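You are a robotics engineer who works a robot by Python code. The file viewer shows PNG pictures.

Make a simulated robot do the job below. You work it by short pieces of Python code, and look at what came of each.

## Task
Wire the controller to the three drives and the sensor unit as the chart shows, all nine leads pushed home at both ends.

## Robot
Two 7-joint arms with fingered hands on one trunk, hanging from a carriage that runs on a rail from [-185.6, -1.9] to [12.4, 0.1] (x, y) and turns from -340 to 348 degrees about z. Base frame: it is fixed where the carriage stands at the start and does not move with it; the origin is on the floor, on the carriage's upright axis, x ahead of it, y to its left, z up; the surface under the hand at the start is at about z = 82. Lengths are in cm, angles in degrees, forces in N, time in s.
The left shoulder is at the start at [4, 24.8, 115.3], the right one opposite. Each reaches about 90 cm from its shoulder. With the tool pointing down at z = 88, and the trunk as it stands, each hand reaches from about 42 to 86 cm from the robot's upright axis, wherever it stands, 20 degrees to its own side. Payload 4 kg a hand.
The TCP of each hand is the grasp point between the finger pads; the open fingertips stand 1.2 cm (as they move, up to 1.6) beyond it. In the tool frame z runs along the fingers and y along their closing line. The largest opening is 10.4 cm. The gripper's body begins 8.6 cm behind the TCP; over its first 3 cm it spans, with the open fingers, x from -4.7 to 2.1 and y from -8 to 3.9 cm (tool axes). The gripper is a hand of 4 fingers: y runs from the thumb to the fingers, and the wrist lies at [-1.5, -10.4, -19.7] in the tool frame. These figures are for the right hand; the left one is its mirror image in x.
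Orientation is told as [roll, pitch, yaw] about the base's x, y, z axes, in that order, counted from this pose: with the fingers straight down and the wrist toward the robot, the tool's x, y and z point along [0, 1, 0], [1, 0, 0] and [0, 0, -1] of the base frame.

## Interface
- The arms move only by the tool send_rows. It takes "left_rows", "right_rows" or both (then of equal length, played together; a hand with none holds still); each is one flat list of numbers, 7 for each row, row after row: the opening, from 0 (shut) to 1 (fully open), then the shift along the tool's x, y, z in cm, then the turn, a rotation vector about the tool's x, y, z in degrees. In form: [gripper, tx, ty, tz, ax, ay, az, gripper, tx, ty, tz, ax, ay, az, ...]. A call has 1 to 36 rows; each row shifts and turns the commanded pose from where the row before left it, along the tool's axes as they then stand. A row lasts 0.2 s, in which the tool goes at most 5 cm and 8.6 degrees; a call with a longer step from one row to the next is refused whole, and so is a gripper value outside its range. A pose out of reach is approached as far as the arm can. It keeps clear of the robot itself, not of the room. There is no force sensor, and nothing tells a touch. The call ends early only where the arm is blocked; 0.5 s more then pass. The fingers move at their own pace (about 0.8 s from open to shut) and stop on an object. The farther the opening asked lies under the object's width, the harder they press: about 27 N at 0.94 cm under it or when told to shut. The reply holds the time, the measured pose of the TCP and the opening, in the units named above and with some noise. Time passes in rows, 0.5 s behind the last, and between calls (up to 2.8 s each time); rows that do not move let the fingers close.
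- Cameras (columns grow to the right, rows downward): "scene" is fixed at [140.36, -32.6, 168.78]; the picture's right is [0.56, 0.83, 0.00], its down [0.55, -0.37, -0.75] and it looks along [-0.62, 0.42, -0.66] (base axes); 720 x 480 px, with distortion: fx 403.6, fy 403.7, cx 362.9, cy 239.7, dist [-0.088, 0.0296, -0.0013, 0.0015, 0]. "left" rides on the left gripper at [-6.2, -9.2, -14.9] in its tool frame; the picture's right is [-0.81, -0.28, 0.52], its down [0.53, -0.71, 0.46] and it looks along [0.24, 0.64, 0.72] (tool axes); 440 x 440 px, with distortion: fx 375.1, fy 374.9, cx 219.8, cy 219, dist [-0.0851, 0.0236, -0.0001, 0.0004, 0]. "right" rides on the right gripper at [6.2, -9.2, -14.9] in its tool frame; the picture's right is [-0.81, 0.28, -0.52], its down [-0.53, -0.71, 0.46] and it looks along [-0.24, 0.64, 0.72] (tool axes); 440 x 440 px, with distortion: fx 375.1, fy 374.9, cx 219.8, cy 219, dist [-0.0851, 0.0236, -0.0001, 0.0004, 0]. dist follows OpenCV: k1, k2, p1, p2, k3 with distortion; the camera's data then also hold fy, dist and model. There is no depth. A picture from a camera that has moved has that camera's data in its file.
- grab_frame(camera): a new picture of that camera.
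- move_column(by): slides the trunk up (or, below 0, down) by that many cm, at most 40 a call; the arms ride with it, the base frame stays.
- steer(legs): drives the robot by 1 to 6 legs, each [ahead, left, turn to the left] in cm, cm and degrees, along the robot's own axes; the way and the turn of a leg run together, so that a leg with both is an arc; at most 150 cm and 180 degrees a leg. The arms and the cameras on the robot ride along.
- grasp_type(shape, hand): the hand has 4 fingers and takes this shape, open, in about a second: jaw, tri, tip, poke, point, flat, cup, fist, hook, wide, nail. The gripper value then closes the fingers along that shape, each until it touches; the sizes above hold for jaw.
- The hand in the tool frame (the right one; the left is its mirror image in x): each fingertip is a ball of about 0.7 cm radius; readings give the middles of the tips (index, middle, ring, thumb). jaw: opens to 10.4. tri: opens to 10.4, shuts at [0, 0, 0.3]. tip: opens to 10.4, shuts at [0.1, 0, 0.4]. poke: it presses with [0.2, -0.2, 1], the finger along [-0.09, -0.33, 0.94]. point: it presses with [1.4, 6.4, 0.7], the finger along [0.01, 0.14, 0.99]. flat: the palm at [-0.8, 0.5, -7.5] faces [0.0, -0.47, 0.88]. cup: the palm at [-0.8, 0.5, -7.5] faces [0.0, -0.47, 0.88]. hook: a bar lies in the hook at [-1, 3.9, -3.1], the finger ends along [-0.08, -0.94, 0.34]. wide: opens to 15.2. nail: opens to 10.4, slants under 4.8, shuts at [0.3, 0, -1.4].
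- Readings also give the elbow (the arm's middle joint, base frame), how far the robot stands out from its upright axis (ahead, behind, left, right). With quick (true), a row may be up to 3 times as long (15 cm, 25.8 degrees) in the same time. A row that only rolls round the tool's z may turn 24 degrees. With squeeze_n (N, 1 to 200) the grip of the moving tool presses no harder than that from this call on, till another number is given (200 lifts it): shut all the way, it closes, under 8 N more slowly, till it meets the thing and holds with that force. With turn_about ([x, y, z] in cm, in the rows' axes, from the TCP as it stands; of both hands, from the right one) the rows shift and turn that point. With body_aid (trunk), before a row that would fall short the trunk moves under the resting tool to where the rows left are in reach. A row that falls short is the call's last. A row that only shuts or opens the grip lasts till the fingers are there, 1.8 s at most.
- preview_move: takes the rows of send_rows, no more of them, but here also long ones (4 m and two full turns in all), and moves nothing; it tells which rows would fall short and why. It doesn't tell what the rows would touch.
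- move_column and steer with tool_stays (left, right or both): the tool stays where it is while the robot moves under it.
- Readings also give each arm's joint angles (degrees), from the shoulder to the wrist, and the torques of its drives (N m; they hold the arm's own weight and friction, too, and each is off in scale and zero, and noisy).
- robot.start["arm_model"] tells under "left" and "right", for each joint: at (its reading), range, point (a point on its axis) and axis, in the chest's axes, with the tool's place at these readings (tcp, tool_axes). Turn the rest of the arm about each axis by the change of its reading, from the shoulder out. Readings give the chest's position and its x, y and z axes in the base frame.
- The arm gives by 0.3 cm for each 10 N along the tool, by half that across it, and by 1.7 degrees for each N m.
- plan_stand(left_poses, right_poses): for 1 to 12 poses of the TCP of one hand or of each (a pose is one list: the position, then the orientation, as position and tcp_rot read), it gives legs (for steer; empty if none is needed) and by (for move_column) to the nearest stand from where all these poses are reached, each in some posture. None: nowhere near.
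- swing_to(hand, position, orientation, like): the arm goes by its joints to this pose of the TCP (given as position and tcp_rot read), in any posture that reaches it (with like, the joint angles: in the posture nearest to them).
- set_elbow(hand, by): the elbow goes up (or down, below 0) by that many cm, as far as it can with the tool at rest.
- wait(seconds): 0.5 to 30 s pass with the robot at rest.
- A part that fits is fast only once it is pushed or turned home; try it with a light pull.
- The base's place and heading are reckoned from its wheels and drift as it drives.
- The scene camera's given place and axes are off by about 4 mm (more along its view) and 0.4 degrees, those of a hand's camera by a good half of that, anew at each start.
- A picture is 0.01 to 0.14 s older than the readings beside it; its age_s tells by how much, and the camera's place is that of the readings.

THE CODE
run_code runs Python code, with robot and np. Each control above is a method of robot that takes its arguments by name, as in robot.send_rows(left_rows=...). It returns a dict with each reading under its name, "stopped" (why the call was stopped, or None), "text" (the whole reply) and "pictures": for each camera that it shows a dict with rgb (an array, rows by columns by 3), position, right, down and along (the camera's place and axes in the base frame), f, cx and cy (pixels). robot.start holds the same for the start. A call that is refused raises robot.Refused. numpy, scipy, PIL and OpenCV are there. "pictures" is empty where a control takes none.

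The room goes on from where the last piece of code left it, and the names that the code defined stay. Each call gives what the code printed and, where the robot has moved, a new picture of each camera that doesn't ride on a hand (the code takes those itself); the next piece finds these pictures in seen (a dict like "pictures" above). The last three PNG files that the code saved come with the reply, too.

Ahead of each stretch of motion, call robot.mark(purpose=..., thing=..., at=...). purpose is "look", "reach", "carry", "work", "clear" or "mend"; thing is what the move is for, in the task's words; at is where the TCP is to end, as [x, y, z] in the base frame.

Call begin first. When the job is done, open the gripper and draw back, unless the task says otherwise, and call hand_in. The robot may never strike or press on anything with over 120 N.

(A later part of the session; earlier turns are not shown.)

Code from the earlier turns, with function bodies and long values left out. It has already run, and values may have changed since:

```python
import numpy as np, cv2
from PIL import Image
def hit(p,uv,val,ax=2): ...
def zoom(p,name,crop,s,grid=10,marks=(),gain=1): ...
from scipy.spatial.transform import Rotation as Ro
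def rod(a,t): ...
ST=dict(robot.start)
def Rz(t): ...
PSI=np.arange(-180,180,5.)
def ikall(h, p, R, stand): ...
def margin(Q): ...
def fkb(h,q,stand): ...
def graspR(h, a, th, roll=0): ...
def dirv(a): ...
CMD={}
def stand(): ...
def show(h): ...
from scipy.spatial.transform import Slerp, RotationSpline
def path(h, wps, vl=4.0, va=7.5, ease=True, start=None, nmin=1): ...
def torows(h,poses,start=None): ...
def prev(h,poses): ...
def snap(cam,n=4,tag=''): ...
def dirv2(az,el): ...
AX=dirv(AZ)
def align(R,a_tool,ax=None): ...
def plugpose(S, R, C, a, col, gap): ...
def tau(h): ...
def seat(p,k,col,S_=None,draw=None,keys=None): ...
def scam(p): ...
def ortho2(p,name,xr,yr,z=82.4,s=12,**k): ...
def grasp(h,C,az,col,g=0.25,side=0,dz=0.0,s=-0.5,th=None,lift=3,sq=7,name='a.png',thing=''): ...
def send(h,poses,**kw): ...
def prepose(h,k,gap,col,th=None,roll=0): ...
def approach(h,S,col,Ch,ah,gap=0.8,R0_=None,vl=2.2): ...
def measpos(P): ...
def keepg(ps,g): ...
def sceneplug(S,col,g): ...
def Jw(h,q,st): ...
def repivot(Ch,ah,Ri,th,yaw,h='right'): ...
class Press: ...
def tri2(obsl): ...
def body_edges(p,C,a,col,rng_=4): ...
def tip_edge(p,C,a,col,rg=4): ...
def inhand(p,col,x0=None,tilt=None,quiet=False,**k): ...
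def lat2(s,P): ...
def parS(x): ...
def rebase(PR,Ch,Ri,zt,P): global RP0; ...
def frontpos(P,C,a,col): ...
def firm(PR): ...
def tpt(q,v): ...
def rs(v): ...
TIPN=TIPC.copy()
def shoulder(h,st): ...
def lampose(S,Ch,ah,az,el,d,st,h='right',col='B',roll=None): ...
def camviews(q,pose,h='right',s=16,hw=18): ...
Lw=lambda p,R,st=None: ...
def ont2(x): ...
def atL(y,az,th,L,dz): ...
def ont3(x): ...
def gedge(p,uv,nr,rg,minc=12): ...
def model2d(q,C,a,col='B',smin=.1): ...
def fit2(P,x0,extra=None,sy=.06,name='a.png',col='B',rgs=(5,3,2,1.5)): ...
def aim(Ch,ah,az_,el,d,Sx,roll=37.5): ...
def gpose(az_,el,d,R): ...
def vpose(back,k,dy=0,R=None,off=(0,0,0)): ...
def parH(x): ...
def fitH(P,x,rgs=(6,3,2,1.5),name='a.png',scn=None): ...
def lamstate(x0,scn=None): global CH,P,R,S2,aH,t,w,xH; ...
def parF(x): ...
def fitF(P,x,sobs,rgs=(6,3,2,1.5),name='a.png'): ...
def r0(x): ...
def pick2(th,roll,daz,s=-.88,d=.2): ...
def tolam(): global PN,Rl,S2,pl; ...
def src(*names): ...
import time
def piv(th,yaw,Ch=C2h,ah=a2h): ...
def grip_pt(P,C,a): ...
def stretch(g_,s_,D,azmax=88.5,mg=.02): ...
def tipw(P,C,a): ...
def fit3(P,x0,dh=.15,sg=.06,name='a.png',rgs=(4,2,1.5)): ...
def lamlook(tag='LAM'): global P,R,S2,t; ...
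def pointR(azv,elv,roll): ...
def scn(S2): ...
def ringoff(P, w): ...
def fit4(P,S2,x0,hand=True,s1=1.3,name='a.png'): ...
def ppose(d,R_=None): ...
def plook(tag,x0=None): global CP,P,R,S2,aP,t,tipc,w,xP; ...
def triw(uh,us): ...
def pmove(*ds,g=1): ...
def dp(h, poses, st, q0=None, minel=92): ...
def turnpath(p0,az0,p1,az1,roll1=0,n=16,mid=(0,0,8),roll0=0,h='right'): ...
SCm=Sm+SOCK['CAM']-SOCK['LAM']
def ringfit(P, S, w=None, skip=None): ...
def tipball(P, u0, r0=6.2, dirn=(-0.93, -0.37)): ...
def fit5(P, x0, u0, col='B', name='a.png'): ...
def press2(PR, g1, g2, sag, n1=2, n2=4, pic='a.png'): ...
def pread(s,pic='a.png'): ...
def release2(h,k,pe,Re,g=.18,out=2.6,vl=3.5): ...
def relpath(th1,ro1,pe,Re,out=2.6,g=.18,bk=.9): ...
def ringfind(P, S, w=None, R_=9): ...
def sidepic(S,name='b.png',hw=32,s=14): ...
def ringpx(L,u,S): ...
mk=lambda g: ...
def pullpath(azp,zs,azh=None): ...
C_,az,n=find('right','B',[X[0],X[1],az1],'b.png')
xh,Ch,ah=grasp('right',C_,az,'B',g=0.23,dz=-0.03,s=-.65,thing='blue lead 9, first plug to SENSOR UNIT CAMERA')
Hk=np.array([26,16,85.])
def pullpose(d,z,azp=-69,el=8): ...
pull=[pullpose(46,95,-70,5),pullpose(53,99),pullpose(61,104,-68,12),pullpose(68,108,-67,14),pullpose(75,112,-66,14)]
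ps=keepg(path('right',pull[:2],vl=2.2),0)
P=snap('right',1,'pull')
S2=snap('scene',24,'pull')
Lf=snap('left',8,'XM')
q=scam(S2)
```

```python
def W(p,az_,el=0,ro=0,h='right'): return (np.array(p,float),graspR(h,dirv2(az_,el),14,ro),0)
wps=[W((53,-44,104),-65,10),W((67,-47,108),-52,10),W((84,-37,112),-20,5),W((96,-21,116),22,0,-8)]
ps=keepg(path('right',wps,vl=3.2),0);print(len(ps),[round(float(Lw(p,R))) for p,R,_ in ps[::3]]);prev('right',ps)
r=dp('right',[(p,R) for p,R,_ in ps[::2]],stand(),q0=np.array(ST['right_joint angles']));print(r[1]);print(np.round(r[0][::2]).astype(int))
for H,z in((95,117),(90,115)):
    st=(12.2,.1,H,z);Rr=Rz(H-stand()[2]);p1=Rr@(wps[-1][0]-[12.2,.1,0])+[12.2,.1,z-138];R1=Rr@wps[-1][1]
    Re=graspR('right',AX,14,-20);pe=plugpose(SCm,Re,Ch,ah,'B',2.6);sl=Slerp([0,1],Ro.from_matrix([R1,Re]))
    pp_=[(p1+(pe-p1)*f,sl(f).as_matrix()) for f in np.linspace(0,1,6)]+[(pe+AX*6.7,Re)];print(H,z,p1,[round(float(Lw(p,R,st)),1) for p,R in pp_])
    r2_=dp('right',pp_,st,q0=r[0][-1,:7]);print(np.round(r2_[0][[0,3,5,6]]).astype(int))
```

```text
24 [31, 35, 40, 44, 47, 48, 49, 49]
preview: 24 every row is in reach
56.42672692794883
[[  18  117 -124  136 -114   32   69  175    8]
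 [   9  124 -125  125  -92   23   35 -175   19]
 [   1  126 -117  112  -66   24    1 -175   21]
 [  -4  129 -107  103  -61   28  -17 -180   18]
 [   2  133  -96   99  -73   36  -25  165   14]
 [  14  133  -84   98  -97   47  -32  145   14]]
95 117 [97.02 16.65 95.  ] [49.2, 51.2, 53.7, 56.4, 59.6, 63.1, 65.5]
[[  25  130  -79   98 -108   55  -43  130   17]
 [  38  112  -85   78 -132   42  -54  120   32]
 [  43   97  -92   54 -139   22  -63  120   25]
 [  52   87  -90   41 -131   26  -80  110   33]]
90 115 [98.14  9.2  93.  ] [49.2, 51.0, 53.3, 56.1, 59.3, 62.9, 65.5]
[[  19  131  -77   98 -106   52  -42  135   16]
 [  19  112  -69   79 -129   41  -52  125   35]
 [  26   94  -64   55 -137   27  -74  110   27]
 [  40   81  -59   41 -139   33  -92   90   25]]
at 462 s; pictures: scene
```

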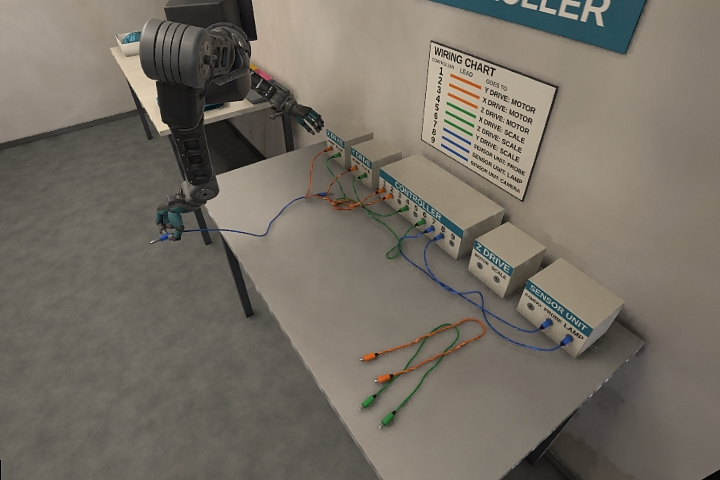

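```python
robot.mark(purpose='carry',thing='blue lead 9, drawn out from under orange lead 2',at=[67,-47,108])
ps=keepg(path('right',wps[:2],vl=2.8),0);send('right',ps)
S2=snap('scene',8,'pull');zoom(S2,'b.png',(180,130,385,290),6,grid=20,gain=1.4);P=snap('right',1,'pull');r=inhand(P,'B',xh)
```

```text
r p [ 66.85 -46.96 107.92] err [-0.15  0.04 -0.08] w 0.7 q [13, 131, -118, 107, -74, 34, 0] t 465.4
(raw face 25.8 rim 0) inhand [  1.02  -0.09  -1.08 -15.37  -0.05  -0.12   0.3 ] face 25.8 sd 0.2 n 53 rim 0 tip 1 mad 0.07 alts [(np.float64(25.8), np.float64(0.59))] pin [ 5.27 -0.09 -2.24] sep 2.37 d 0.52
at 468 s; pictures: scene, b.png
```

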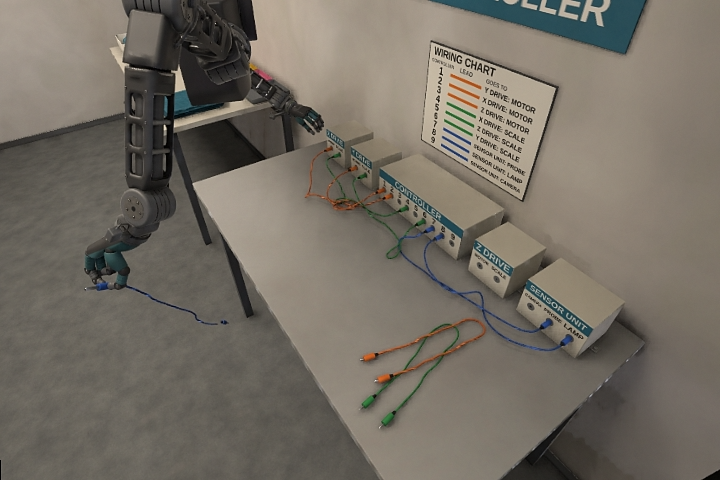

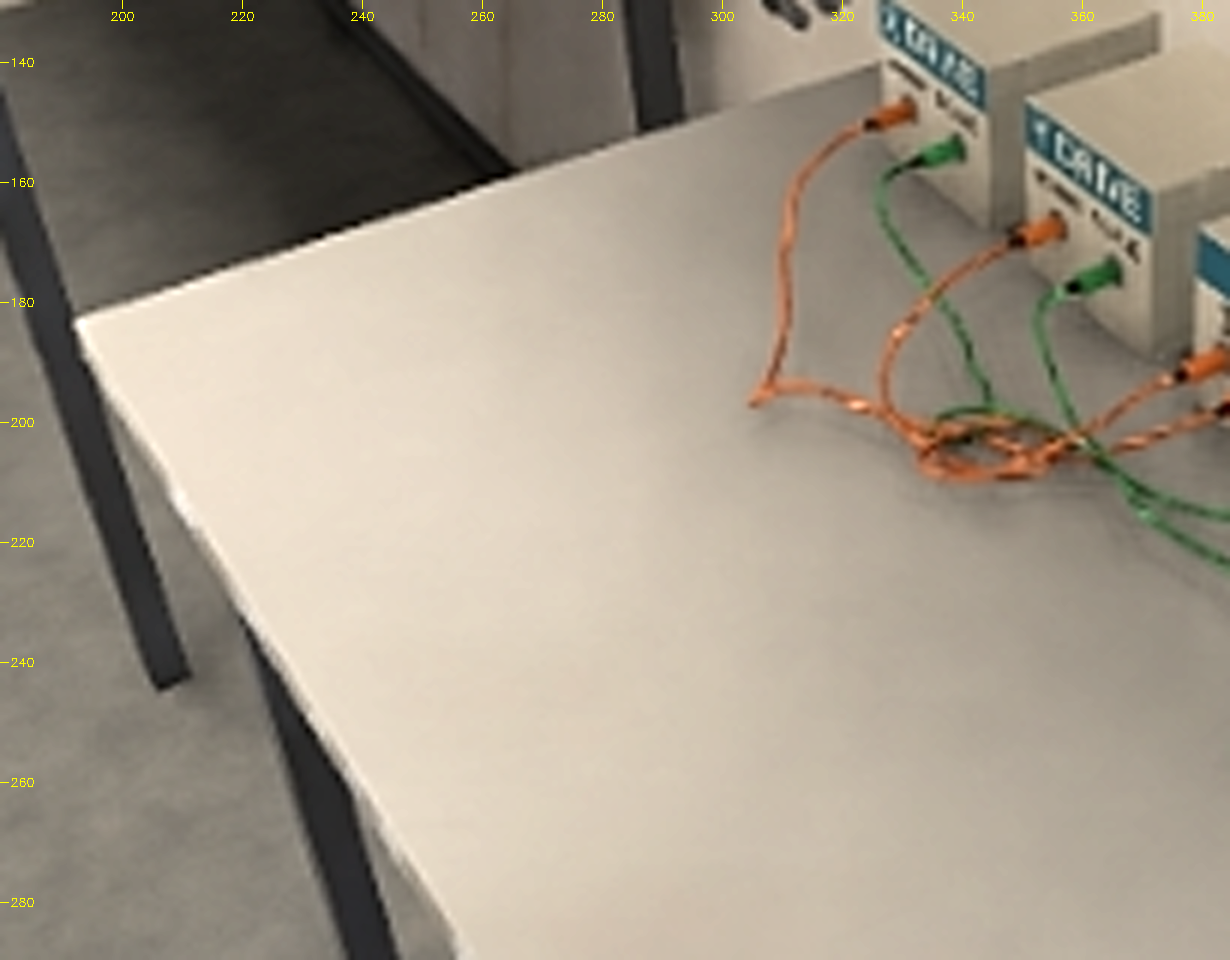

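```python
P=snap('right',1,'hang');r=inhand(P,'B',r[0]);xh=r[0];show('right');zoom(P,'a.png',(80,170,320,350),4,grid=20)
def Wp(p,az_,el,ro=0,h='right'):
    R=rod(dirv(az_-90),np.radians(el))@graspR(h,dirv(az_),14,ro);return (np.array(p,float),R,0)
st=(12.2,.1,95,117)
wps=[Wp((71,-42,125),-30,55),Wp((72,-34,146),5,90),Wp((71,-24,158),30,102),Wp((69,-6,158),40,102),Wp((73,2,151),42,92),Wp((88,13,137),42,65),Wp((100,22,117),50,38),Wp((107,28,97),70,12,-10)]
Re=graspR('right',AX,14,-20);pe=plugpose(SCm,Re,Ch,ah,'B',2.6)
ps=path('right',wps+[(pe,Re,0)]);print(len(ps))
r_=dp('right',[(p,R) for p,R,_ in ps[::2]],st,q0=np.array([13,140,-118,60,-74,34,0]));print(r_[1]);print(np.round(r_[0][::2]).astype(int));print([round(float(Lw(p,R,st))) for p,R,_ in ps[::4]])
```

```text
(raw face 25.8 rim 0) inhand [  1.03  -0.09  -1.08 -15.36  -0.13  -0.1    0.51] face 25.8 sd 0.2 n 52 rim 0 tip 1 mad 0.11 alts [(np.float64(25.8), np.float64(0.63))] pin [ 5.27 -0.1  -2.24] sep 2.37 d 0.52
right p [ 66.85 -46.96 107.92] rot [24.0, -0.1, -142.1] w 0.7 q [13.3, 130.6, -118.5, 107.2, -74.1, 34.4, -0.1] elbow [59.53, -19.19, 156.11] t 465.4
47
220.52348296397724
[[ 143  120    1   93  -76  -85   57  -55   27]
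 [ 150  126  -14  112  -48  -84   55  -45   20]
 [ 143  121   -6  119  -24  -83   51  -50   25]
 [ 121  123   11  115    4  -89   61  -50   24]
 [  96  125   26  106   23  -93   80  -50   22]
 [ 102  126    8  120   33  -98  103  -40   17]
 [ 111  129  -16  132   35 -101  117  -20   12]
 [ 125  128  -45  130   27 -100  111    0   14]
 [ 130  130  -65  119   23  -95  106   15   17]
 [ 127  130  -80  105   26  -86  104   30   17]
 [ 105  126  -92   88   36  -66  103   60   21]
 [  83  108 -107   65   41  -38  104   95   39]]
[51, 43, 40, 41, 46, 39, 33, 34, 39, 46, 53, 60]
at 471 s; pictures: a.png
```

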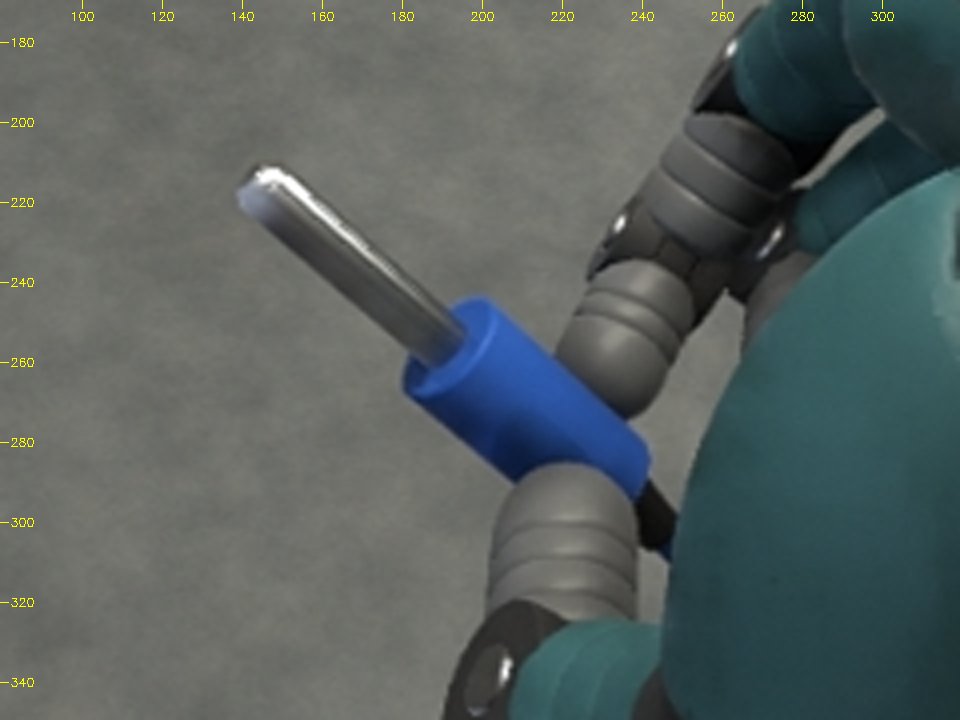

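```python
w1=[Wp((75,-44,128),-35,25),Wp((79,-34,153),-5,35),Wp((77,-19,157),15,35),Wp((75,-3,156),35,35)]
w2=[Wp((75.5,4,148),52,32),Wp((78,22,135),75,25),Wp((80,37,113),88,12),Wp((80,42.5,97),90.5,0)]
ps=keepg(path('right',w1,vl=3.2),0);ps2=keepg(path('right',w2,vl=3.2,start=w1[-1][:2]),0);print(len(ps),len(ps2),[round(float(Lw(p,R))) for p,R,_ in (ps+ps2)[::4]])
pe,Re=prepose('right','C9',3,'B',14,roll=10)
prev('right',ps[1::2]+ps2[1::2]+[ps2[-1],(ps2[-1][0]-[0,0,3.5],ps2[-1][1],0),(np.array([80,33,96.]),Re,0),(pe,Re,0),(pe+AX*7,Re,0)])
r_=dp('right',[(p,R) for p,R,_ in (ps+ps2)[::2]],stand(),q0=np.array(ST['right_joint angles']));print(r_[1]);print(np.round(r_[0][::2]).astype(int))
```

```text
27 26 [45, 42, 40, 41, 42, 39, 36, 33, 31, 33, 37, 43, 50, 57]
preview: 31 right hand would fall short: row 9, 10, 11, 12, 13, 14, 15, 16, 17, 18, 19, 20, 21, 22, 23, 24, 25, 26, 27, 28, 29, 30, 31 (row 9: joint 1, 2 at its end (1 is at the shoulder); short by 4.3 cm and 6.0 degrees; another posture of the arm reaches the last pose; with body_aid the robot looks for a place from which the rows are in reach)
272.0451088214292
[[   3  130 -114  108  -66   29   -4 -180   17]
 [  93   46   91  114  -96  -38   55 -110   30]
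 [ 102   40   73  118  -89  -43   39 -110   26]
 [ 109   37   54  115  -88  -55   27 -110   29]
 [ 113   33   39  114  -84  -71   17 -110   30]
 [ 109   22   33  120  -86  -84   12 -110   24]
 [ 101   10   31  126  -86  -95   10 -105   18]
 [  93    5   33  132  -78 -102    7  -95   12]
 [  79   -4   42  137  -64 -105    5  -80    7]
 [  66  -11   46  133  -49 -102   12  -65   11]
 [  44   -5   40  124  -31 -100   28  -40   15]
 [  29    3   30  112  -18  -91   43  -20   24]
 [  23   10   20   95  -14  -81   54   -5   33]
 [  25   15    9   76  -15  -72   63    5   38]]
at 474 s; pictures: scene
```

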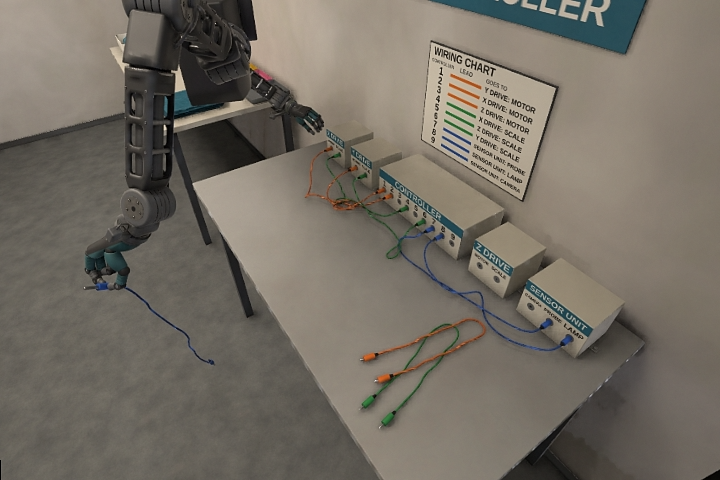

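```python
def prevq(h,poses):
    r=robot.preview_move(**{h+'_rows':torows(h,poses)});t=r['text'].split('\n')[0]
    return 'ok' if 'every row' in t else t[t.find('row'):][:8]+t[t.find('('):][:70]
def trial(w1,w2,dz,n=26):
    ps=path('right',[(p-[0,0,dz],R,g) for p,R,g in w1+w2]);idx=np.linspace(0,len(ps)-1,n+1)[1:].round().astype(int)
    pe,Re=prepose('right','C9',3,'B',14,roll=10);pe=pe-[0,0,dz]
    return prevq('right',[ps[i] for i in idx]+[(pe+[0,2,9],Re,0),(pe,Re,0),(pe+AX*7,Re,0)])
for dz in (0,8):
  for xx in (76,84):
    for el,azs in ((35,(-35,-5,15,35)),(70,(-35,-5,15,35)),(90,(-20,20,45,60)),(10,(-35,-5,15,35)),(35,(-50,-50,-40,-20)),(70,(-10,40,60,75))):
        w1=[Wp((xx-1,-44,128),azs[0],el*.6+5),Wp((xx+3,-34,153),azs[1],el),Wp((xx+1,-19,157),azs[2],el),Wp((xx-1,-3,156),azs[3],el)]
        w2=[Wp((xx,4,148),azs[3]*.7+27,el*.9),Wp((xx*.5+40,22,135),azs[3]*.3+63,el*.6),Wp((80,37,113),88,el*.25),Wp((80,42.5,97),90.5,0)]
        print(dz,xx,el,azs,trial(w1,w2,dz))
```

```text
0 76 35 (-35, -5, 15, 35) row 9, 1(row 9: joint 1, 2 at its end (1 is at the shoulder); short by 7.8 cm 
0 76 70 (-35, -5, 15, 35) row 5, 6(row 5: joint 1, 2 at its end (1 is at the shoulder); short by 4.0 cm 
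0 76 90 (-20, 20, 45, 60) row 12, (row 12: joint 1, 2 at its end (1 is at the shoulder); short by 5.0 cm
0 76 10 (-35, -5, 15, 35) row 9, 1(row 9: joint 2, 3 at its end (1 is at the shoulder); short by 1.5 cm 
0 76 35 (-50, -50, -40, -20) row 6, 7(row 6: joint 1, 2 at its end (1 is at the shoulder); short by 6.9 cm 
0 76 70 (-10, 40, 60, 75) row 11, (row 11: joint 2, 6 at its end (1 is at the shoulder); short by 0.7 cm
0 84 35 (-35, -5, 15, 35) row 10, (row 10: joint 1, 2 at its end (1 is at the shoulder); short by 7.6 cm
0 84 70 (-35, -5, 15, 35) row 7, 8(row 7: joint 1, 2 at its end (1 is at the shoulder); short by 6.9 cm 
0 84 90 (-20, 20, 45, 60) row 12, (row 12: joint 1, 2 at its end (1 is at the shoulder); short by 6.1 cm
0 84 10 (-35, -5, 15, 35) row 11, (row 11: joint 1, 2, 3 at its end (1 is at the shoulder); short by 2.1
0 84 35 (-50, -50, -40, -20) row 9, 1(row 9: joint 1, 2 at its end (1 is at the shoulder); short by 6.5 cm 
0 84 70 (-10, 40, 60, 75) row 12, (row 12: joint 2, 6 at its end (1 is at the shoulder); short by 0.3 cm
8 76 35 (-35, -5, 15, 35) row 6, 7(row 6: joint 1, 2 at its end (1 is at the shoulder); short by 7.0 cm 
8 76 70 (-35, -5, 15, 35) row 6, 7(row 6: joint 1, 2 at its end (1 is at the shoulder); short by 0.7 cm 
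8 76 90 (-20, 20, 45, 60) row 12, (row 12: joint 1, 2, 4, 6 at its end (1 is at the shoulder); short by 
8 76 10 (-35, -5, 15, 35) row 8, 9(row 8: joint 1, 2 at its end (1 is at the shoulder); short by 6.9 cm 
8 76 35 (-50, -50, -40, -20) row 5, 6(row 5: joint 1, 2 at its end (1 is at the shoulder); short by 6.8 cm 
8 76 70 (-10, 40, 60, 75) row 12, (row 12: joint 2, 6 at its end (1 is at the shoulder); short by 6.5 cm
8 84 35 (-35, -5, 15, 35) row 7, 8(row 7: joint 1, 2 at its end (1 is at the shoulder); short by 1.9 cm 
8 84 70 (-35, -5, 15, 35) row 7, 8(row 7: joint 1, 2 at its end (1 is at the shoulder); short by 6.1 cm 
8 84 90 (-20, 20, 45, 60) row 12, (row 12: joint 1, 2 at its end (1 is at the shoulder); short by 5.0 cm
8 84 10 (-35, -5, 15, 35) row 9, 1(row 9: joint 1, 2 at its end (1 is at the shoulder); short by 3.9 cm 
8 84 35 (-50, -50, -40, -20) row 9, 1(row 9: joint 2, 6 at its end (1 is at the shoulder); short by 1.0 cm 
8 84 70 (-10, 40, 60, 75) row 13, (row 13: joint 2, 6 at its end (1 is at the shoulder); short by 7.6 cm
at 480 s; pictures: scene
```

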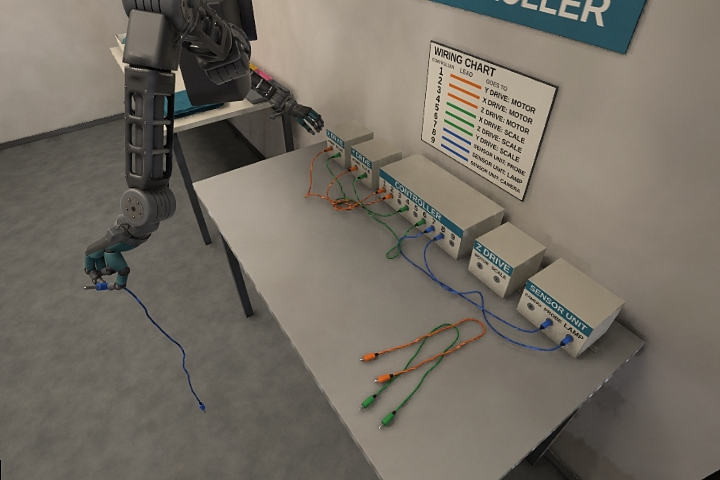

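```python
cands={}
for nm,w in {
 'a':[Wp((80,-35,116),-10,12),Wp((84,-12,124),40,20),Wp((82,10,137),70,40),Wp((78,33,150),88,50)],
 'b':[Wp((80,-35,114),0,10),Wp((84,-10,118),55,10),Wp((82,15,128),85,25),Wp((78,36,147),92,50)],
 'c':[Wp((80,-35,114),-10,10),Wp((84,-10,118),40,10),Wp((80,18,126),70,15),Wp((76,42,143),88,30)],
 'd':[Wp((80,-35,114),0,20),Wp((84,-10,118),55,40),Wp((82,15,128),85,55),Wp((78,36,147),92,60)]}.items():
    w2=[Wp((80,42,120),90,25),Wp((80,42.5,97),90.5,0)];cands[nm]=(w,w2);print(nm,trial(w,w2,0))
    ps=path('right',w+w2);r_=dp('right',[(p,R) for p,R,_ in ps[::2]],stand(),q0=np.array(ST['right_joint angles']));print(round(r_[1]));print(np.round(r_[0][::4]).astype(int))
```

```text
a row 5, 6(row 5: joint 2 at its end (1 is at the shoulder); short by 6.4 cm and
259
[[   2  129 -113  108  -67   28   -5 -180   18]
 [  72   24   94  127  -52  -65    7  -90   17]
 [  73    4   73  137  -36  -98   -4  -85    7]
 [  76   -9   46  122  -32 -101   24  -70   14]
 [  38    5   28  107   -9  -87   49  -20   28]
 [  24   18    5   76  -12  -73   66   10   41]]
b row 6, 7(row 6: joint 2, 5 at its end (1 is at the shoulder); short by 3.0 cm 
243
[[   2  129 -114  108  -68   28   -4 -180   18]
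 [  24   21  102  122  -32  -88   30  -45   22]
 [ -11   22   74  132   20 -102   51    0   12]
 [   7   48   42  125   37  -96   78   15   19]
 [  30   63   -3  109   35  -79  100   45   35]
 [  30   50  -29   86   19  -73   96   55   42]]
c row 5, 6(row 5: joint 2 at its end (1 is at the shoulder); short by 2.8 cm and
245
[[   2  129 -113  108  -67   28   -5 -180   18]
 [  51   19   96  125  -49  -75   19  -70   19]
 [  49   -6   66  134  -41  -92   11  -60   10]
 [  59  -10   35  115  -43  -99   30  -45   13]
 [  34    8   25  104   -9  -86   51  -15   29]]
d row 22, (row 22: joint 2, 7 at its end (1 is at the shoulder); short by 6.8 cm
251
[[ -11  126 -109  108  -55   20  -11 -170   21]
 [ -40  139  -91  126  -23  -37  -65 -155    8]
 [   7  145  -90  133  -44  -50 -107  155    2]
 [  98  122  -91  130 -141   37  -48   70   14]
 [  43   84  -29  111 -136   62  -61   70   28]
 [  69   64  -88   86 -142   62  -63   90   22]]
at 480 s; pictures: scene
```

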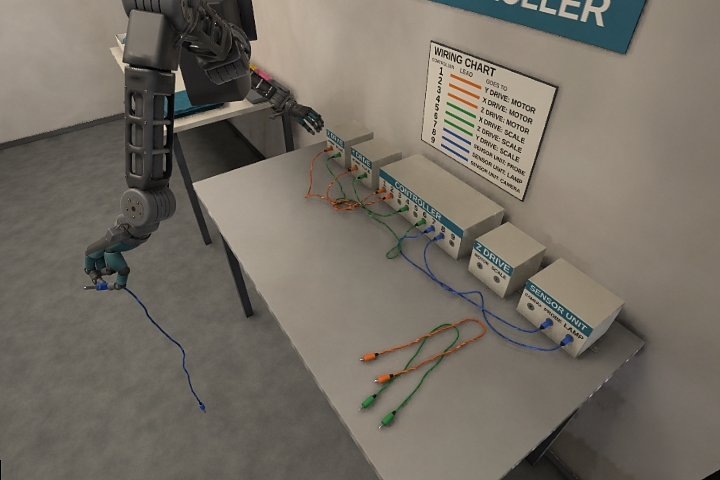

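```python
q0=np.array(ST['right_joint angles']);st=stand()
def swingfk(q0,q1,h='right',st=None,n=7):
    st=stand() if st is None else st
    for f in np.linspace(0,1,n):
        p,R,Pj=fkb(h,q0+(q1-q0)*f,st);a=R@np.array([np.cos(np.radians(-15)),0,np.sin(np.radians(-15))])
        print('  ',np.round(p),'plug az %4.0f el %3.0f'%(np.degrees(np.arctan2(a[1],a[0])),np.degrees(np.arcsin(a[2]))),'z',np.round(R[:,2],1),'elbow',np.round(Pj[3]),'wrist',np.round(Pj[5]))
for tgt,psi in ((Wp((80,-32,155),-5,35),-110),(Wp((84,-28,155),20,60),-70)):
    Q,E=ikall('right',tgt[0],tgt[1],st);i=list(PSI).index(psi)
    for b in range(4):
        if margin(Q[b,i])>5: print(np.round(Q[b,i]),margin(Q[b,i]).round());swingfk(q0,Q[b,i])
```

```text
[113.  31.  40. 111. -89. -67.  24.] 33.0
   [ 67. -47. 108.] plug az  -52 el  39 z [ 0.3 -0.3 -0.9] elbow [ 59. -19. 156.] wrist [ 69. -33. 125.]
   [81. -2. 95.] plug az  -51 el   8 z [ 0.5  0.6 -0.7] elbow [ 64. -20. 147.] wrist [ 76.  -8. 116.]
   [ 80.  37. 123.] plug az  -30 el -22 z [0.3 0.9 0.3] elbow [ 67. -16. 140.] wrist [ 75.  16. 128.]
   [ 69.  38. 168.] plug az   14 el -27 z [0.2 0.2 1. ] elbow [ 69.  -9. 137.] wrist [ 68.  23. 152.]
   [ 61.   5. 192.] plug az   44 el   3 z [ 0.2 -0.7  0.7] elbow [ 69.  -1. 138.] wrist [ 61.  11. 171.]
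   [ 67. -29. 181.] plug az   49 el  44 z [ 0.6 -0.8 -0.1] elbow [ 67.   6. 143.] wrist [ 60.  -8. 175.]
   [ 80. -32. 155.] plug az   -5 el  64 z [ 0.8 -0.1 -0.7] elbow [ 62.  11. 151.] wrist [ 65. -20. 167.]
[ 113.   31.   40.  111.   91.   67. -156.] 16.0
   [ 67. -47. 108.] plug az  -52 el  39 z [ 0.3 -0.3 -0.9] elbow [ 59. -19. 156.] wrist [ 69. -33. 125.]
   [71. -3. 95.] plug az  -43 el  -7 z [ 0.   0.6 -0.8] elbow [ 64. -20. 147.] wrist [ 76.  -8. 116.]
   [ 64.  34. 120.] plug az    3 el -35 z [-0.3  0.9  0.1] elbow [ 67. -16. 140.] wrist [ 75.  16. 128.]
   [ 51.  34. 162.] plug az   51 el  -7 z [-0.5  0.2  0.8] elbow [ 69.  -9. 137.] wrist [ 68.  23. 152.]
   [ 47.   0. 184.] plug az   63 el  40 z [-0.2 -0.8  0.6] elbow [ 69.  -1. 138.] wrist [ 61.  11. 171.]
   [ 59. -30. 174.] plug az   23 el  68 z [ 0.4 -0.9 -0.3] elbow [ 67.   6. 143.] wrist [ 60.  -8. 175.]
   [ 80. -32. 155.] plug az   -5 el  64 z [ 0.8 -0.1 -0.7] elbow [ 62.  11. 151.] wrist [ 65. -20. 167.]
[  64.   59.   65.  121.  -20. -103.   36.] 12.0
   [ 67. -47. 108.] plug az  -52 el  39 z [ 0.3 -0.3 -0.9] elbow [ 59. -19. 156.] wrist [ 69. -33. 125.]
   [83. -4. 98.] plug az  -63 el   6 z [ 0.6  0.5 -0.6] elbow [ 63. -19. 150.] wrist [ 76.  -9. 119.]
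   [ 85.  32. 122.] plug az  -51 el -38 z [0.6 0.8 0.2] elbow [ 66. -18. 145.] wrist [ 75.  12. 128.]
   [ 79.  35. 160.] plug az   29 el -60 z [0.7 0.2 0.7] elbow [ 68. -15. 141.] wrist [ 69.  20. 147.]
   [ 77.  10. 182.] plug az   78 el -17 z [ 0.8 -0.3  0.5] elbow [ 69. -11. 138.] wrist [ 64.  11. 164.]
   [ 80. -17. 177.] plug az   92 el  37 z [ 1.  -0.2 -0.1] elbow [ 69.  -7. 135.] wrist [ 61.  -8. 169.]
   [ 84. -28. 155.] plug az   21 el  89 z [ 0.9  0.3 -0.3] elbow [ 69.  -2. 133.] wrist [ 62. -25. 159.]
at 480 s; pictures: none, as the robot has not moved
```

```python
rs_=np.random.RandomState(1);good=[]
t0=time.time()
for it in range(70):
    U=lambda a,b:float(np.round(rs_.uniform(a,b)))
    yT=U(36,44);zT=82+np.sqrt(83.5**2-(yT+16)**2)
    par=[((U(80,86),-34,U(106,112)),U(-25,10),10,0),((U(80,88),-10,U(102,112)),U(20,60),U(10,25),U(-15,15)),((U(78,88),U(14,24),U(106,120)),U(65,95),U(15,45),U(-25,25)),((U(76,86),yT,round(zT)),U(80,100),U(30,65),U(-25,25))]
    w=[Wp(*p) for p in par];w2=[Wp((80,42,118),90,22),Wp((80,42.5,97),90.5,0)]
    r=trial(w,w2,0,n=30)
    if r=='ok': good.append(par);print(par)
    elif it<12: print(r)
    if len(good)>=6 or time.time()-t0>200: break
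print(len(good),it)
```

```text
row 29, (row 29: joint 1, 2 at its end (1 is at the shoulder); short by 1.6 cm
row 30, (row 30: joint 1, 2 at its end (1 is at the shoulder); short by 3.6 cm
row 29, (row 29: joint 1, 2 at its end (1 is at the shoulder); short by 1.7 cm
row 20, (row 20: joint 2, 7 at its end (1 is at the shoulder); short by 7.1 cm
row 22, (row 22: joint 2, 7 at its end (1 is at the shoulder); short by 1.0 cm
row 26, (row 26: joint 2, 7 at its end (1 is at the shoulder); short by 2.9 cm
row 26, (row 26: joint 2, 7 at its end (1 is at the shoulder); short by 5.8 cm
row 17, (row 17: joint 2, 7 at its end (1 is at the shoulder); short by 5.2 cm
row 17, (row 17: joint 2, 7 at its end (1 is at the shoulder); short by 8.0 cm
row 29, (row 29: joint 1, 2 at its end (1 is at the shoulder); short by 1.3 cm
[((80.0, -34, 110.0), 2.0, 10, 0), ((87.0, -10, 111.0), 21.0, 14.0, 4.0), ((87.0, 24.0, 114.0), 92.0, 34.0, -5.0), ((81.0, 38.0, 146), 92.0, 49.0, 21.0)]
row 29, (row 29: joint 1, 2 at its end (1 is at the shoulder); short by 1.6 cm
[((84.0, -34, 112.0), -25.0, 10, 0), ((88.0, -10, 106.0), 59.0, 19.0, 10.0), ((84.0, 20.0, 110.0), 83.0, 38.0, 18.0), ((84.0, 39.0, 145), 94.0, 60.0, -9.0)]
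[((83.0, -34, 108.0), -11.0, 10, 0), ((83.0, -10, 105.0), 45.0, 16.0, 14.0), ((85.0, 16.0, 112.0), 75.0, 39.0, 19.0), ((85.0, 41.0, 143), 93.0, 39.0, -12.0)]
[((85.0, -34, 107.0), -2.0, 10, 0), ((86.0, -10, 108.0), 52.0, 11.0, 8.0), ((85.0, 17.0, 110.0), 84.0, 25.0, 15.0), ((80.0, 43.0, 141), 96.0, 65.0, -10.0)]
[((86.0, -34, 111.0), -24.0, 10, 0), ((86.0, -10, 107.0), 58.0, 13.0, -7.0), ((79.0, 18.0, 108.0), 84.0, 39.0, 10.0), ((84.0, 40.0, 144), 87.0, 60.0, -4.0)]
[((85.0, -34, 107.0), -3.0, 10, 0), ((80.0, -10, 107.0), 20.0, 24.0, 12.0), ((86.0, 23.0, 108.0), 70.0, 21.0, 6.0), ((85.0, 36.0, 147), 100.0, 55.0, 12.0)]
6 23
at 480 s; pictures: scene
```

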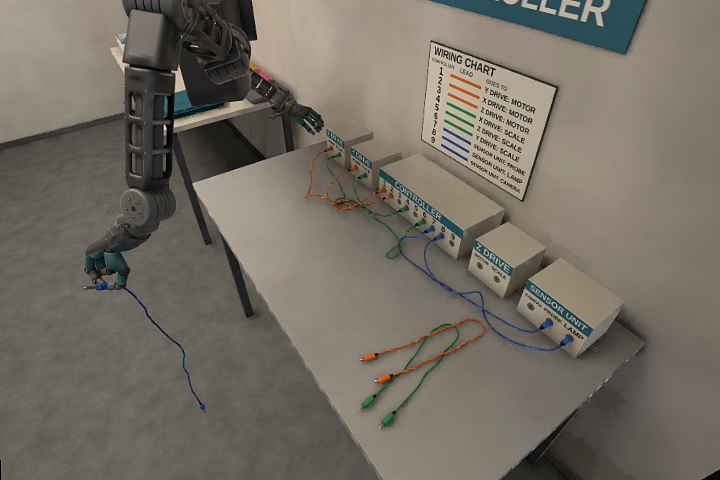

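```python
good=[]
for it in range(60):
    U=lambda a,b:float(np.round(rs_.uniform(a,b)))
    yT=U(39,43);zT=82+np.sqrt(84**2-(yT+16)**2)
    par=[((U(81,85),-34,U(107,110)),U(-20,0),U(12,25),0),((U(82,86),-10,U(105,108)),U(40,60),U(25,45),U(0,15)),((U(81,86),U(17,23),U(109,114)),U(78,92),U(52,64),U(0,20)),((U(80,85),yT,round(zT)),U(88,96),U(60,70),U(-12,12))]
    w=[Wp(*p) for p in par];w2=[Wp((80,42,118),90,25),Wp((80,42.5,97),90.5,0)]
    r=trial(w,w2,0,n=30)
    if r=='ok': good.append(par);print(par)
    elif it<5: print(r)
    if len(good)>=4: break
print(len(good),it)
```

```text
row 27, (row 27: joint 2, 7 at its end (1 is at the shoulder); short by 3.8 cm
row 27, (row 27: joint 2, 7 at its end (1 is at the shoulder); short by 2.8 cm
row 27, (row 27: joint 2, 7 at its end (1 is at the shoulder); short by 6.7 cm
row 27, (row 27: joint 2, 7 at its end (1 is at the shoulder); short by 2.9 cm
row 27, (row 27: joint 2, 7 at its end (1 is at the shoulder); short by 7.6 cm
[((83.0, -34, 107.0), -18.0, 21.0, 0), ((85.0, -10, 105.0), 45.0, 29.0, 14.0), ((85.0, 20.0, 111.0), 90.0, 57.0, 18.0), ((84.0, 40.0, 145), 92.0, 61.0, 11.0)]
[((81.0, -34, 109.0), -16.0, 19.0, 0), ((85.0, -10, 105.0), 51.0, 29.0, 11.0), ((85.0, 18.0, 113.0), 78.0, 62.0, 11.0), ((82.0, 41.0, 144), 94.0, 67.0, 12.0)]
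[((83.0, -34, 109.0), -3.0, 16.0, 0), ((86.0, -10, 107.0), 42.0, 30.0, 9.0), ((82.0, 18.0, 110.0), 90.0, 59.0, 19.0), ((82.0, 41.0, 144), 93.0, 66.0, 3.0)]
[((81.0, -34, 108.0), -1.0, 16.0, 0), ((86.0, -10, 108.0), 58.0, 28.0, 13.0), ((84.0, 18.0, 111.0), 80.0, 57.0, 2.0), ((81.0, 41.0, 144), 90.0, 67.0, 2.0)]
4 49
at 480 s; pictures: scene
```

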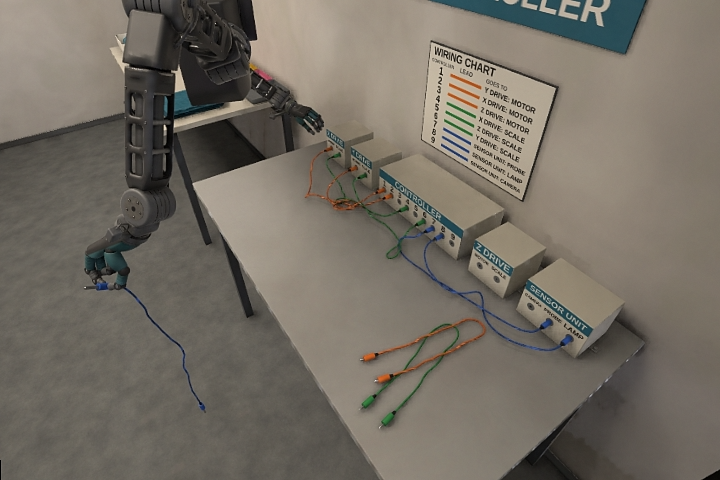

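```python
import inspect
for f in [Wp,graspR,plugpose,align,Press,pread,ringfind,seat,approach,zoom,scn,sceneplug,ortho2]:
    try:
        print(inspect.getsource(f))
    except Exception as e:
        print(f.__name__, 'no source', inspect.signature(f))
S=snap('scene',4,'state'); Image.fromarray(cv2.resize(S['rgb'],(1440,960),interpolation=cv2.INTER_CUBIC)).save('a.png')
P=snap('right',2,'state'); Image.fromarray(cv2.resize(P['rgb'],(880,880),interpolation=cv2.INTER_CUBIC)).save('b.png')
```

```text
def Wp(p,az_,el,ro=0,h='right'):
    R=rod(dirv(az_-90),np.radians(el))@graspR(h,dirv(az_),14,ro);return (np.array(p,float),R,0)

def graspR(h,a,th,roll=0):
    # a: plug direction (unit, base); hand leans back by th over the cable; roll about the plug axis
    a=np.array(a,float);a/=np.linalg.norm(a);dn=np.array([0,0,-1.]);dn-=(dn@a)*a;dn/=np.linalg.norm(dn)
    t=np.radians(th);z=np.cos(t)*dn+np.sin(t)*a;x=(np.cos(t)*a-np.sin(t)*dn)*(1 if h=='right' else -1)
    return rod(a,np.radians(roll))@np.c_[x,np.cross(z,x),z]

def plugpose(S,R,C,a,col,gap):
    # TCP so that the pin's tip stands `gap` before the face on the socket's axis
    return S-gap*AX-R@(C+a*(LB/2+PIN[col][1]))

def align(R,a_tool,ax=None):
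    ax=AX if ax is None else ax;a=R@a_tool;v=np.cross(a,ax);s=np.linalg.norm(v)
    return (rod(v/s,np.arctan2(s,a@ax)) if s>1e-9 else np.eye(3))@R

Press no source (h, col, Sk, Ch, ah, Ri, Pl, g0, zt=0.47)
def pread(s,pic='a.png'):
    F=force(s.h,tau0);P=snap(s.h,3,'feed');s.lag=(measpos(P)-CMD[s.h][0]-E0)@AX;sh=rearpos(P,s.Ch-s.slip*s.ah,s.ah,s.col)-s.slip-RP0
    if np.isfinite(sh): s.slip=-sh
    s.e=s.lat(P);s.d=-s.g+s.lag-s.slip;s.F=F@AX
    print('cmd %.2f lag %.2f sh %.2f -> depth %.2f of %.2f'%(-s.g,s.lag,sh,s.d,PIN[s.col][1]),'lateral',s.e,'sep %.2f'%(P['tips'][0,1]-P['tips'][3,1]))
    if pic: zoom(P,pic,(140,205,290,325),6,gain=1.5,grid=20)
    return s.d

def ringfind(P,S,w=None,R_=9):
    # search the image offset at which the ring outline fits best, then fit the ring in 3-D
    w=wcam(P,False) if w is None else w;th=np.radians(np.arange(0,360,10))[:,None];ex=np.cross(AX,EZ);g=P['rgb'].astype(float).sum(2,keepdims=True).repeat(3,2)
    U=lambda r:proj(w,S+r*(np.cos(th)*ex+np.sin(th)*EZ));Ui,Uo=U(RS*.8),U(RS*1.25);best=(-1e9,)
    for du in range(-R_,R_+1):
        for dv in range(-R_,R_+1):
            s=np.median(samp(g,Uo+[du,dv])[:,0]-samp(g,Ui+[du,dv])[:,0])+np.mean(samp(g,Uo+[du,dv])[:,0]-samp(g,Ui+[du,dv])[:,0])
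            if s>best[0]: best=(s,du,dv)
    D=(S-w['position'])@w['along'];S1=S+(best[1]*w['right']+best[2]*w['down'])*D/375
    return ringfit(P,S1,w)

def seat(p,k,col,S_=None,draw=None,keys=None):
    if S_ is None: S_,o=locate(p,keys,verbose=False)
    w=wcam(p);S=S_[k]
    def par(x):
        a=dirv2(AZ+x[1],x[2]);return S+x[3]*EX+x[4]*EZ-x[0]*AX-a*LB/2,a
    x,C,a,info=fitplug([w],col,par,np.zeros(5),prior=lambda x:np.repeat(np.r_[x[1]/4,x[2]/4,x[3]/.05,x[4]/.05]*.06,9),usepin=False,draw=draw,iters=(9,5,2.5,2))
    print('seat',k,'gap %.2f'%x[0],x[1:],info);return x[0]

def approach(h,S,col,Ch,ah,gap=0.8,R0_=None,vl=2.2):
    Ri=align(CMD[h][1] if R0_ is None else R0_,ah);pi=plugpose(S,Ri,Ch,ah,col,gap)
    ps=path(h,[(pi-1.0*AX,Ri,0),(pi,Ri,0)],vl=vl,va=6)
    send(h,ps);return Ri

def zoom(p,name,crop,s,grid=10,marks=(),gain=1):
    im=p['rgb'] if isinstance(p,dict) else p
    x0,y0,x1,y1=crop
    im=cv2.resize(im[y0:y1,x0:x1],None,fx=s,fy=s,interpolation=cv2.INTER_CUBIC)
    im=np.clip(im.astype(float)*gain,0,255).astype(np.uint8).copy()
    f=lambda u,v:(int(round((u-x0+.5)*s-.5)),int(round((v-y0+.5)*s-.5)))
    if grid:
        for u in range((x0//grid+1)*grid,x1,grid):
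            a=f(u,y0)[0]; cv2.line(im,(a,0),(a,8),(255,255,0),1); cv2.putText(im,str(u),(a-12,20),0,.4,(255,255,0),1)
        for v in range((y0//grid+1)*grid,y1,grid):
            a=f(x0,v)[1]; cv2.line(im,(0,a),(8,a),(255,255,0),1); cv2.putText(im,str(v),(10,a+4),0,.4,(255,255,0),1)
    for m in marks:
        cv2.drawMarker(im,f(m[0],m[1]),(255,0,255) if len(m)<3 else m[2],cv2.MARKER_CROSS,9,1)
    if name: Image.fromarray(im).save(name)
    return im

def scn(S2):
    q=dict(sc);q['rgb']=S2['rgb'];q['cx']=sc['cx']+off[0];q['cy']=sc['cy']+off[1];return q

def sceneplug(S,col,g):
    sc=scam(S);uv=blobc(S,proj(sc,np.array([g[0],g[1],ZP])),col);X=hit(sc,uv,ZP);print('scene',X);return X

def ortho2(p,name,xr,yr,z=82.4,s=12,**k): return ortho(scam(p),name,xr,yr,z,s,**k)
at 480 s; pictures: a.png, b.png
```

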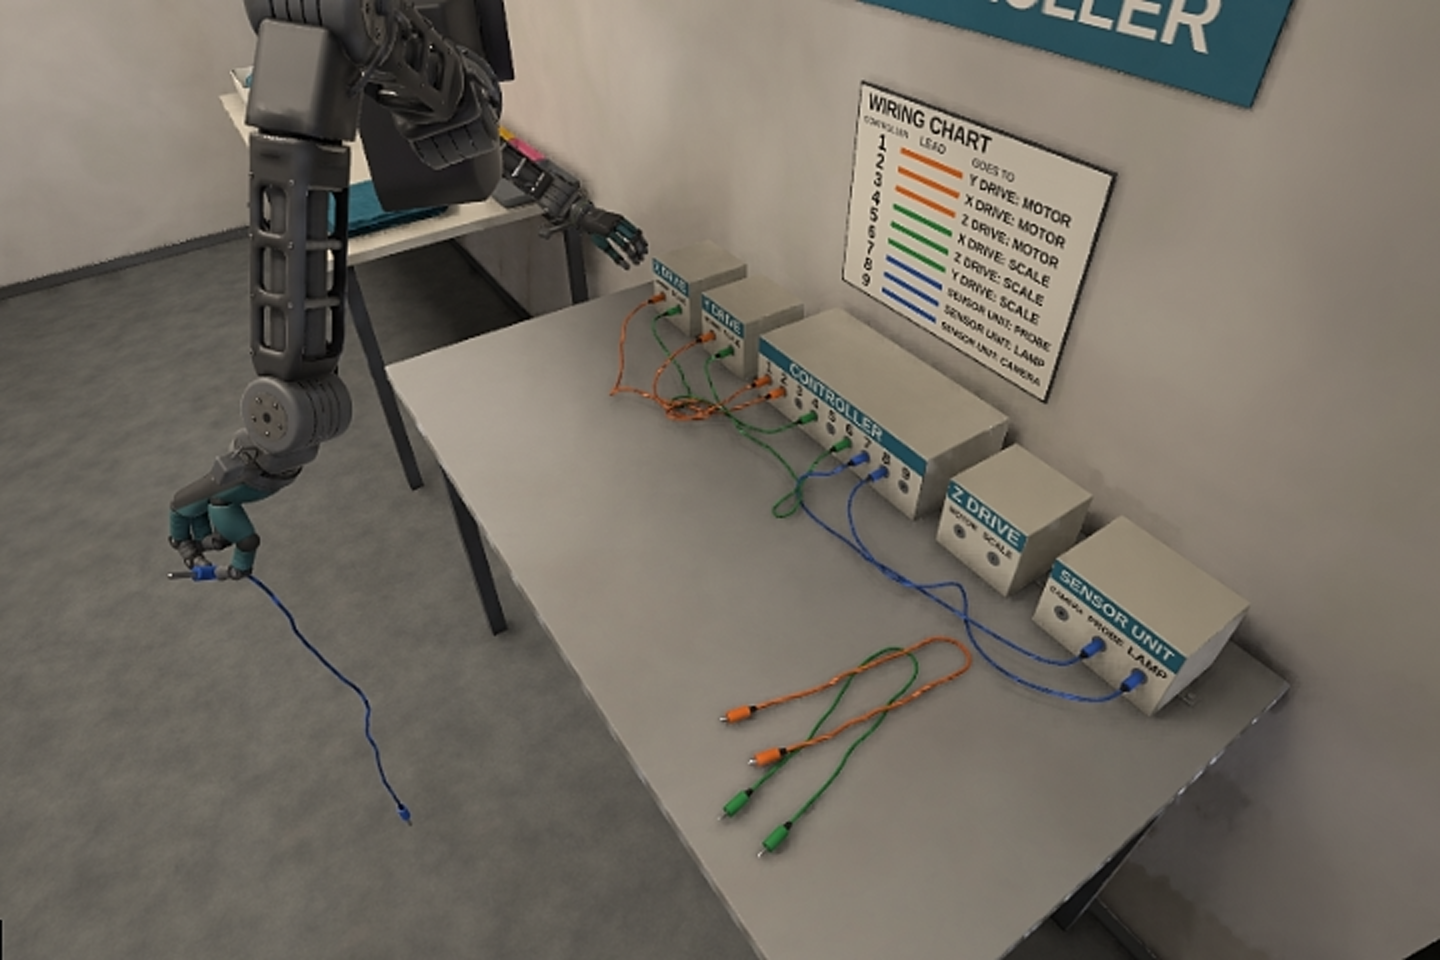

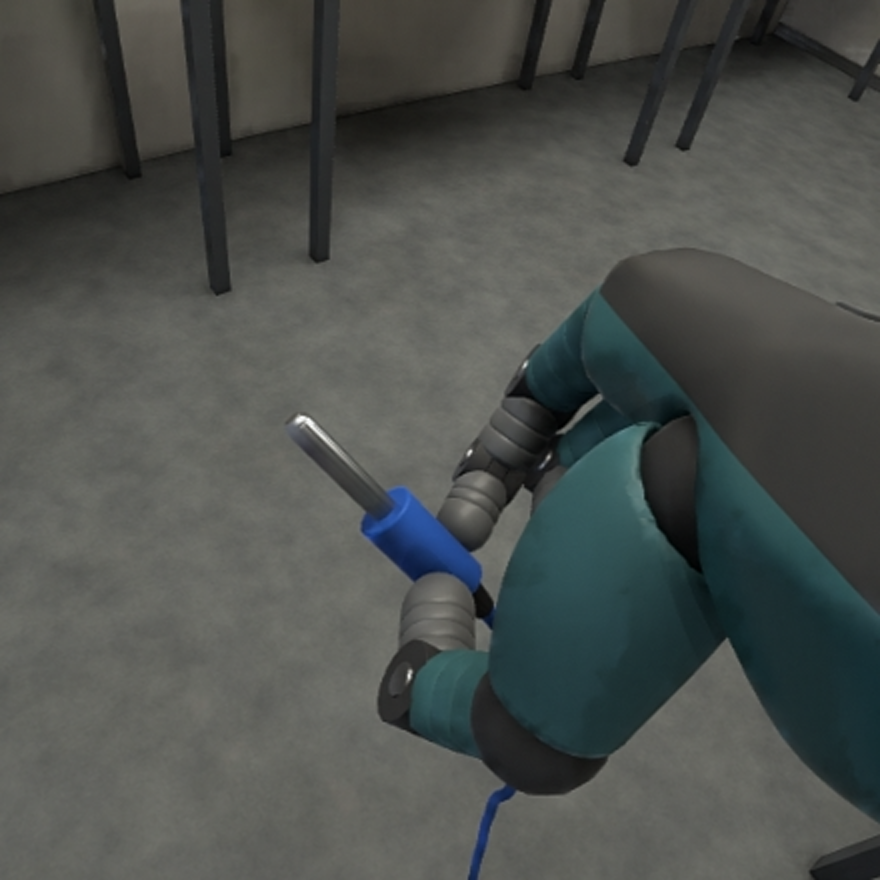

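```python
sc_=scam(S)
for uv in [(250/2,576/2),(362/2,695/2),(403/2,810/2),(409/2,823/2)]:
    print(uv,[ (z,np.round(hit(sc_,np.array(uv),z)[:2],1).tolist()) for z in (108,100,70,60,50,45,40,35,30)])
print(ST['right_joint angles'],ST['chest'] if 'chest' in ST else [k for k in ST])
```

```text
(125.0, 288.0) [(108, [68.9, -44.0]), (100, [59.5, -45.4]), (70, [24.2, -50.9]), (60, [12.4, -52.7]), (50, [0.6, -54.6]), (45, [-5.3, -55.5]), (40, [-11.2, -56.4]), (35, [-17.1, -57.3]), (30, [-22.9, -58.2])]
(181.0, 347.5) [(108, [89.7, -37.9]), (100, [83.0, -38.5]), (70, [57.9, -41.0]), (60, [49.5, -41.8]), (50, [41.2, -42.7]), (45, [37.0, -43.1]), (40, [32.8, -43.5]), (35, [28.6, -43.9]), (30, [24.4, -44.3])]
(201.5, 405.0) [(108, [102.3, -38.1]), (100, [97.2, -38.8]), (70, [78.3, -41.4]), (60, [72.0, -42.3]), (50, [65.7, -43.1]), (45, [62.6, -43.5]), (40, [59.4, -44.0]), (35, [56.2, -44.4]), (30, [53.1, -44.8])]
(204.5, 411.5) [(108, [103.6, -38.1]), (100, [98.7, -38.7]), (70, [80.4, -41.3]), (60, [74.3, -42.1]), (50, [68.3, -43.0]), (45, [65.2, -43.4]), (40, [62.2, -43.8]), (35, [59.1, -44.3]), (30, [56.1, -44.7])]
[13.3, 130.6, -118.5, 107.2, -74.1, 34.4, -0.1] ['stopped', 'text', 'time', 'left_position', 'left_tcp_rot', 'left_gripper_width', 'left_shape', 'left_fingertips', 'left_joint angles', 'left_joint torques', 'left_elbow', 'right_position', 'right_tcp_rot', 'right_gripper_width', 'right_shape', 'right_fingertips', 'right_joint angles', 'right_joint torques', 'right_elbow', 'trunk travel left (down, up)', 'robot x, y, heading', 'stands out', 'chest position', 'chest axes', 'pictures', 'arm_model', "left joints allow a turn about the tool's z of", "right joints allow a turn about the tool's z of"]
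at 480 s; pictures: none, as the robot has not moved
```

```python
for i in range(4):
    for top in [((82,41,128),92,55,10),((82,38,131),92,60,10)]:
        w=[Wp(*p) for p in good[i][:3]]+[Wp(*top)]
        w2=[Wp((80,42,112),90,25),Wp((80,42.5,97),90.5,0)]
        print(i,top,trial(w,w2,0))
```

```text
0 ((82, 41, 128), 92, 55, 10) ok
0 ((82, 38, 131), 92, 60, 10) ok
1 ((82, 41, 128), 92, 55, 10) ok
1 ((82, 38, 131), 92, 60, 10) ok
2 ((82, 41, 128), 92, 55, 10) ok
2 ((82, 38, 131), 92, 60, 10) ok
3 ((82, 41, 128), 92, 55, 10) ok
3 ((82, 38, 131), 92, 60, 10) ok
at 480 s; pictures: scene
```

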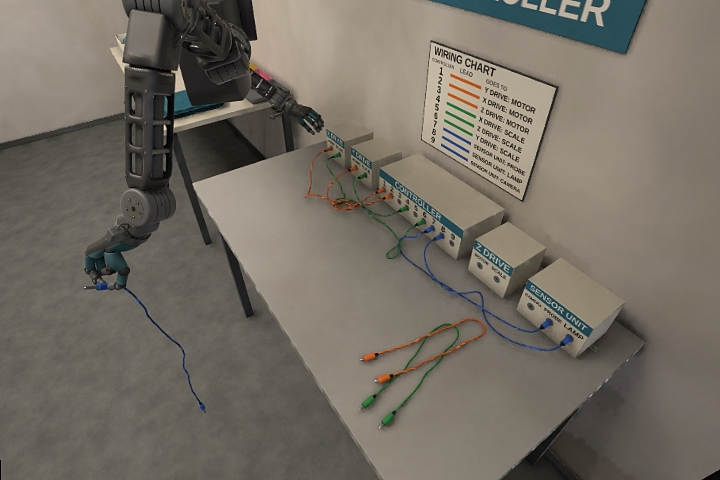

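```python
w=[Wp(*p) for p in good[1][:3]]+[Wp((82,41,129),92,58,10)]
ps=keepg(path('right',w,vl=3.2),0);print(len(ps))
robot.mark(purpose='mend',thing='blue lead 9',at=[82,41,129])
if prev('right',ps):
    if len(ps)>36:
        print('long',len(ps)); ps=keepg(path('right',w,vl=3.8,va=8),0);print(len(ps))
    send('right',ps)
S=snap('scene',3,'top'); Image.fromarray(cv2.resize(S['rgb'],(1440,960),interpolation=cv2.INTER_CUBIC)).save('a.png')
P=snap('right',3,'top'); Image.fromarray(cv2.resize(P['rgb'],(880,880),interpolation=cv2.INTER_CUBIC)).save('b.png')
```

```text
35
preview: 35 every row is in reach
r p [ 82.06  40.91 128.98] err [ 0.06 -0.09 -0.02] w 0.66 q [138, 93, -142, 104, -146, 24, -40] t 488.4
at 488 s; pictures: scene, a.png, b.png
```

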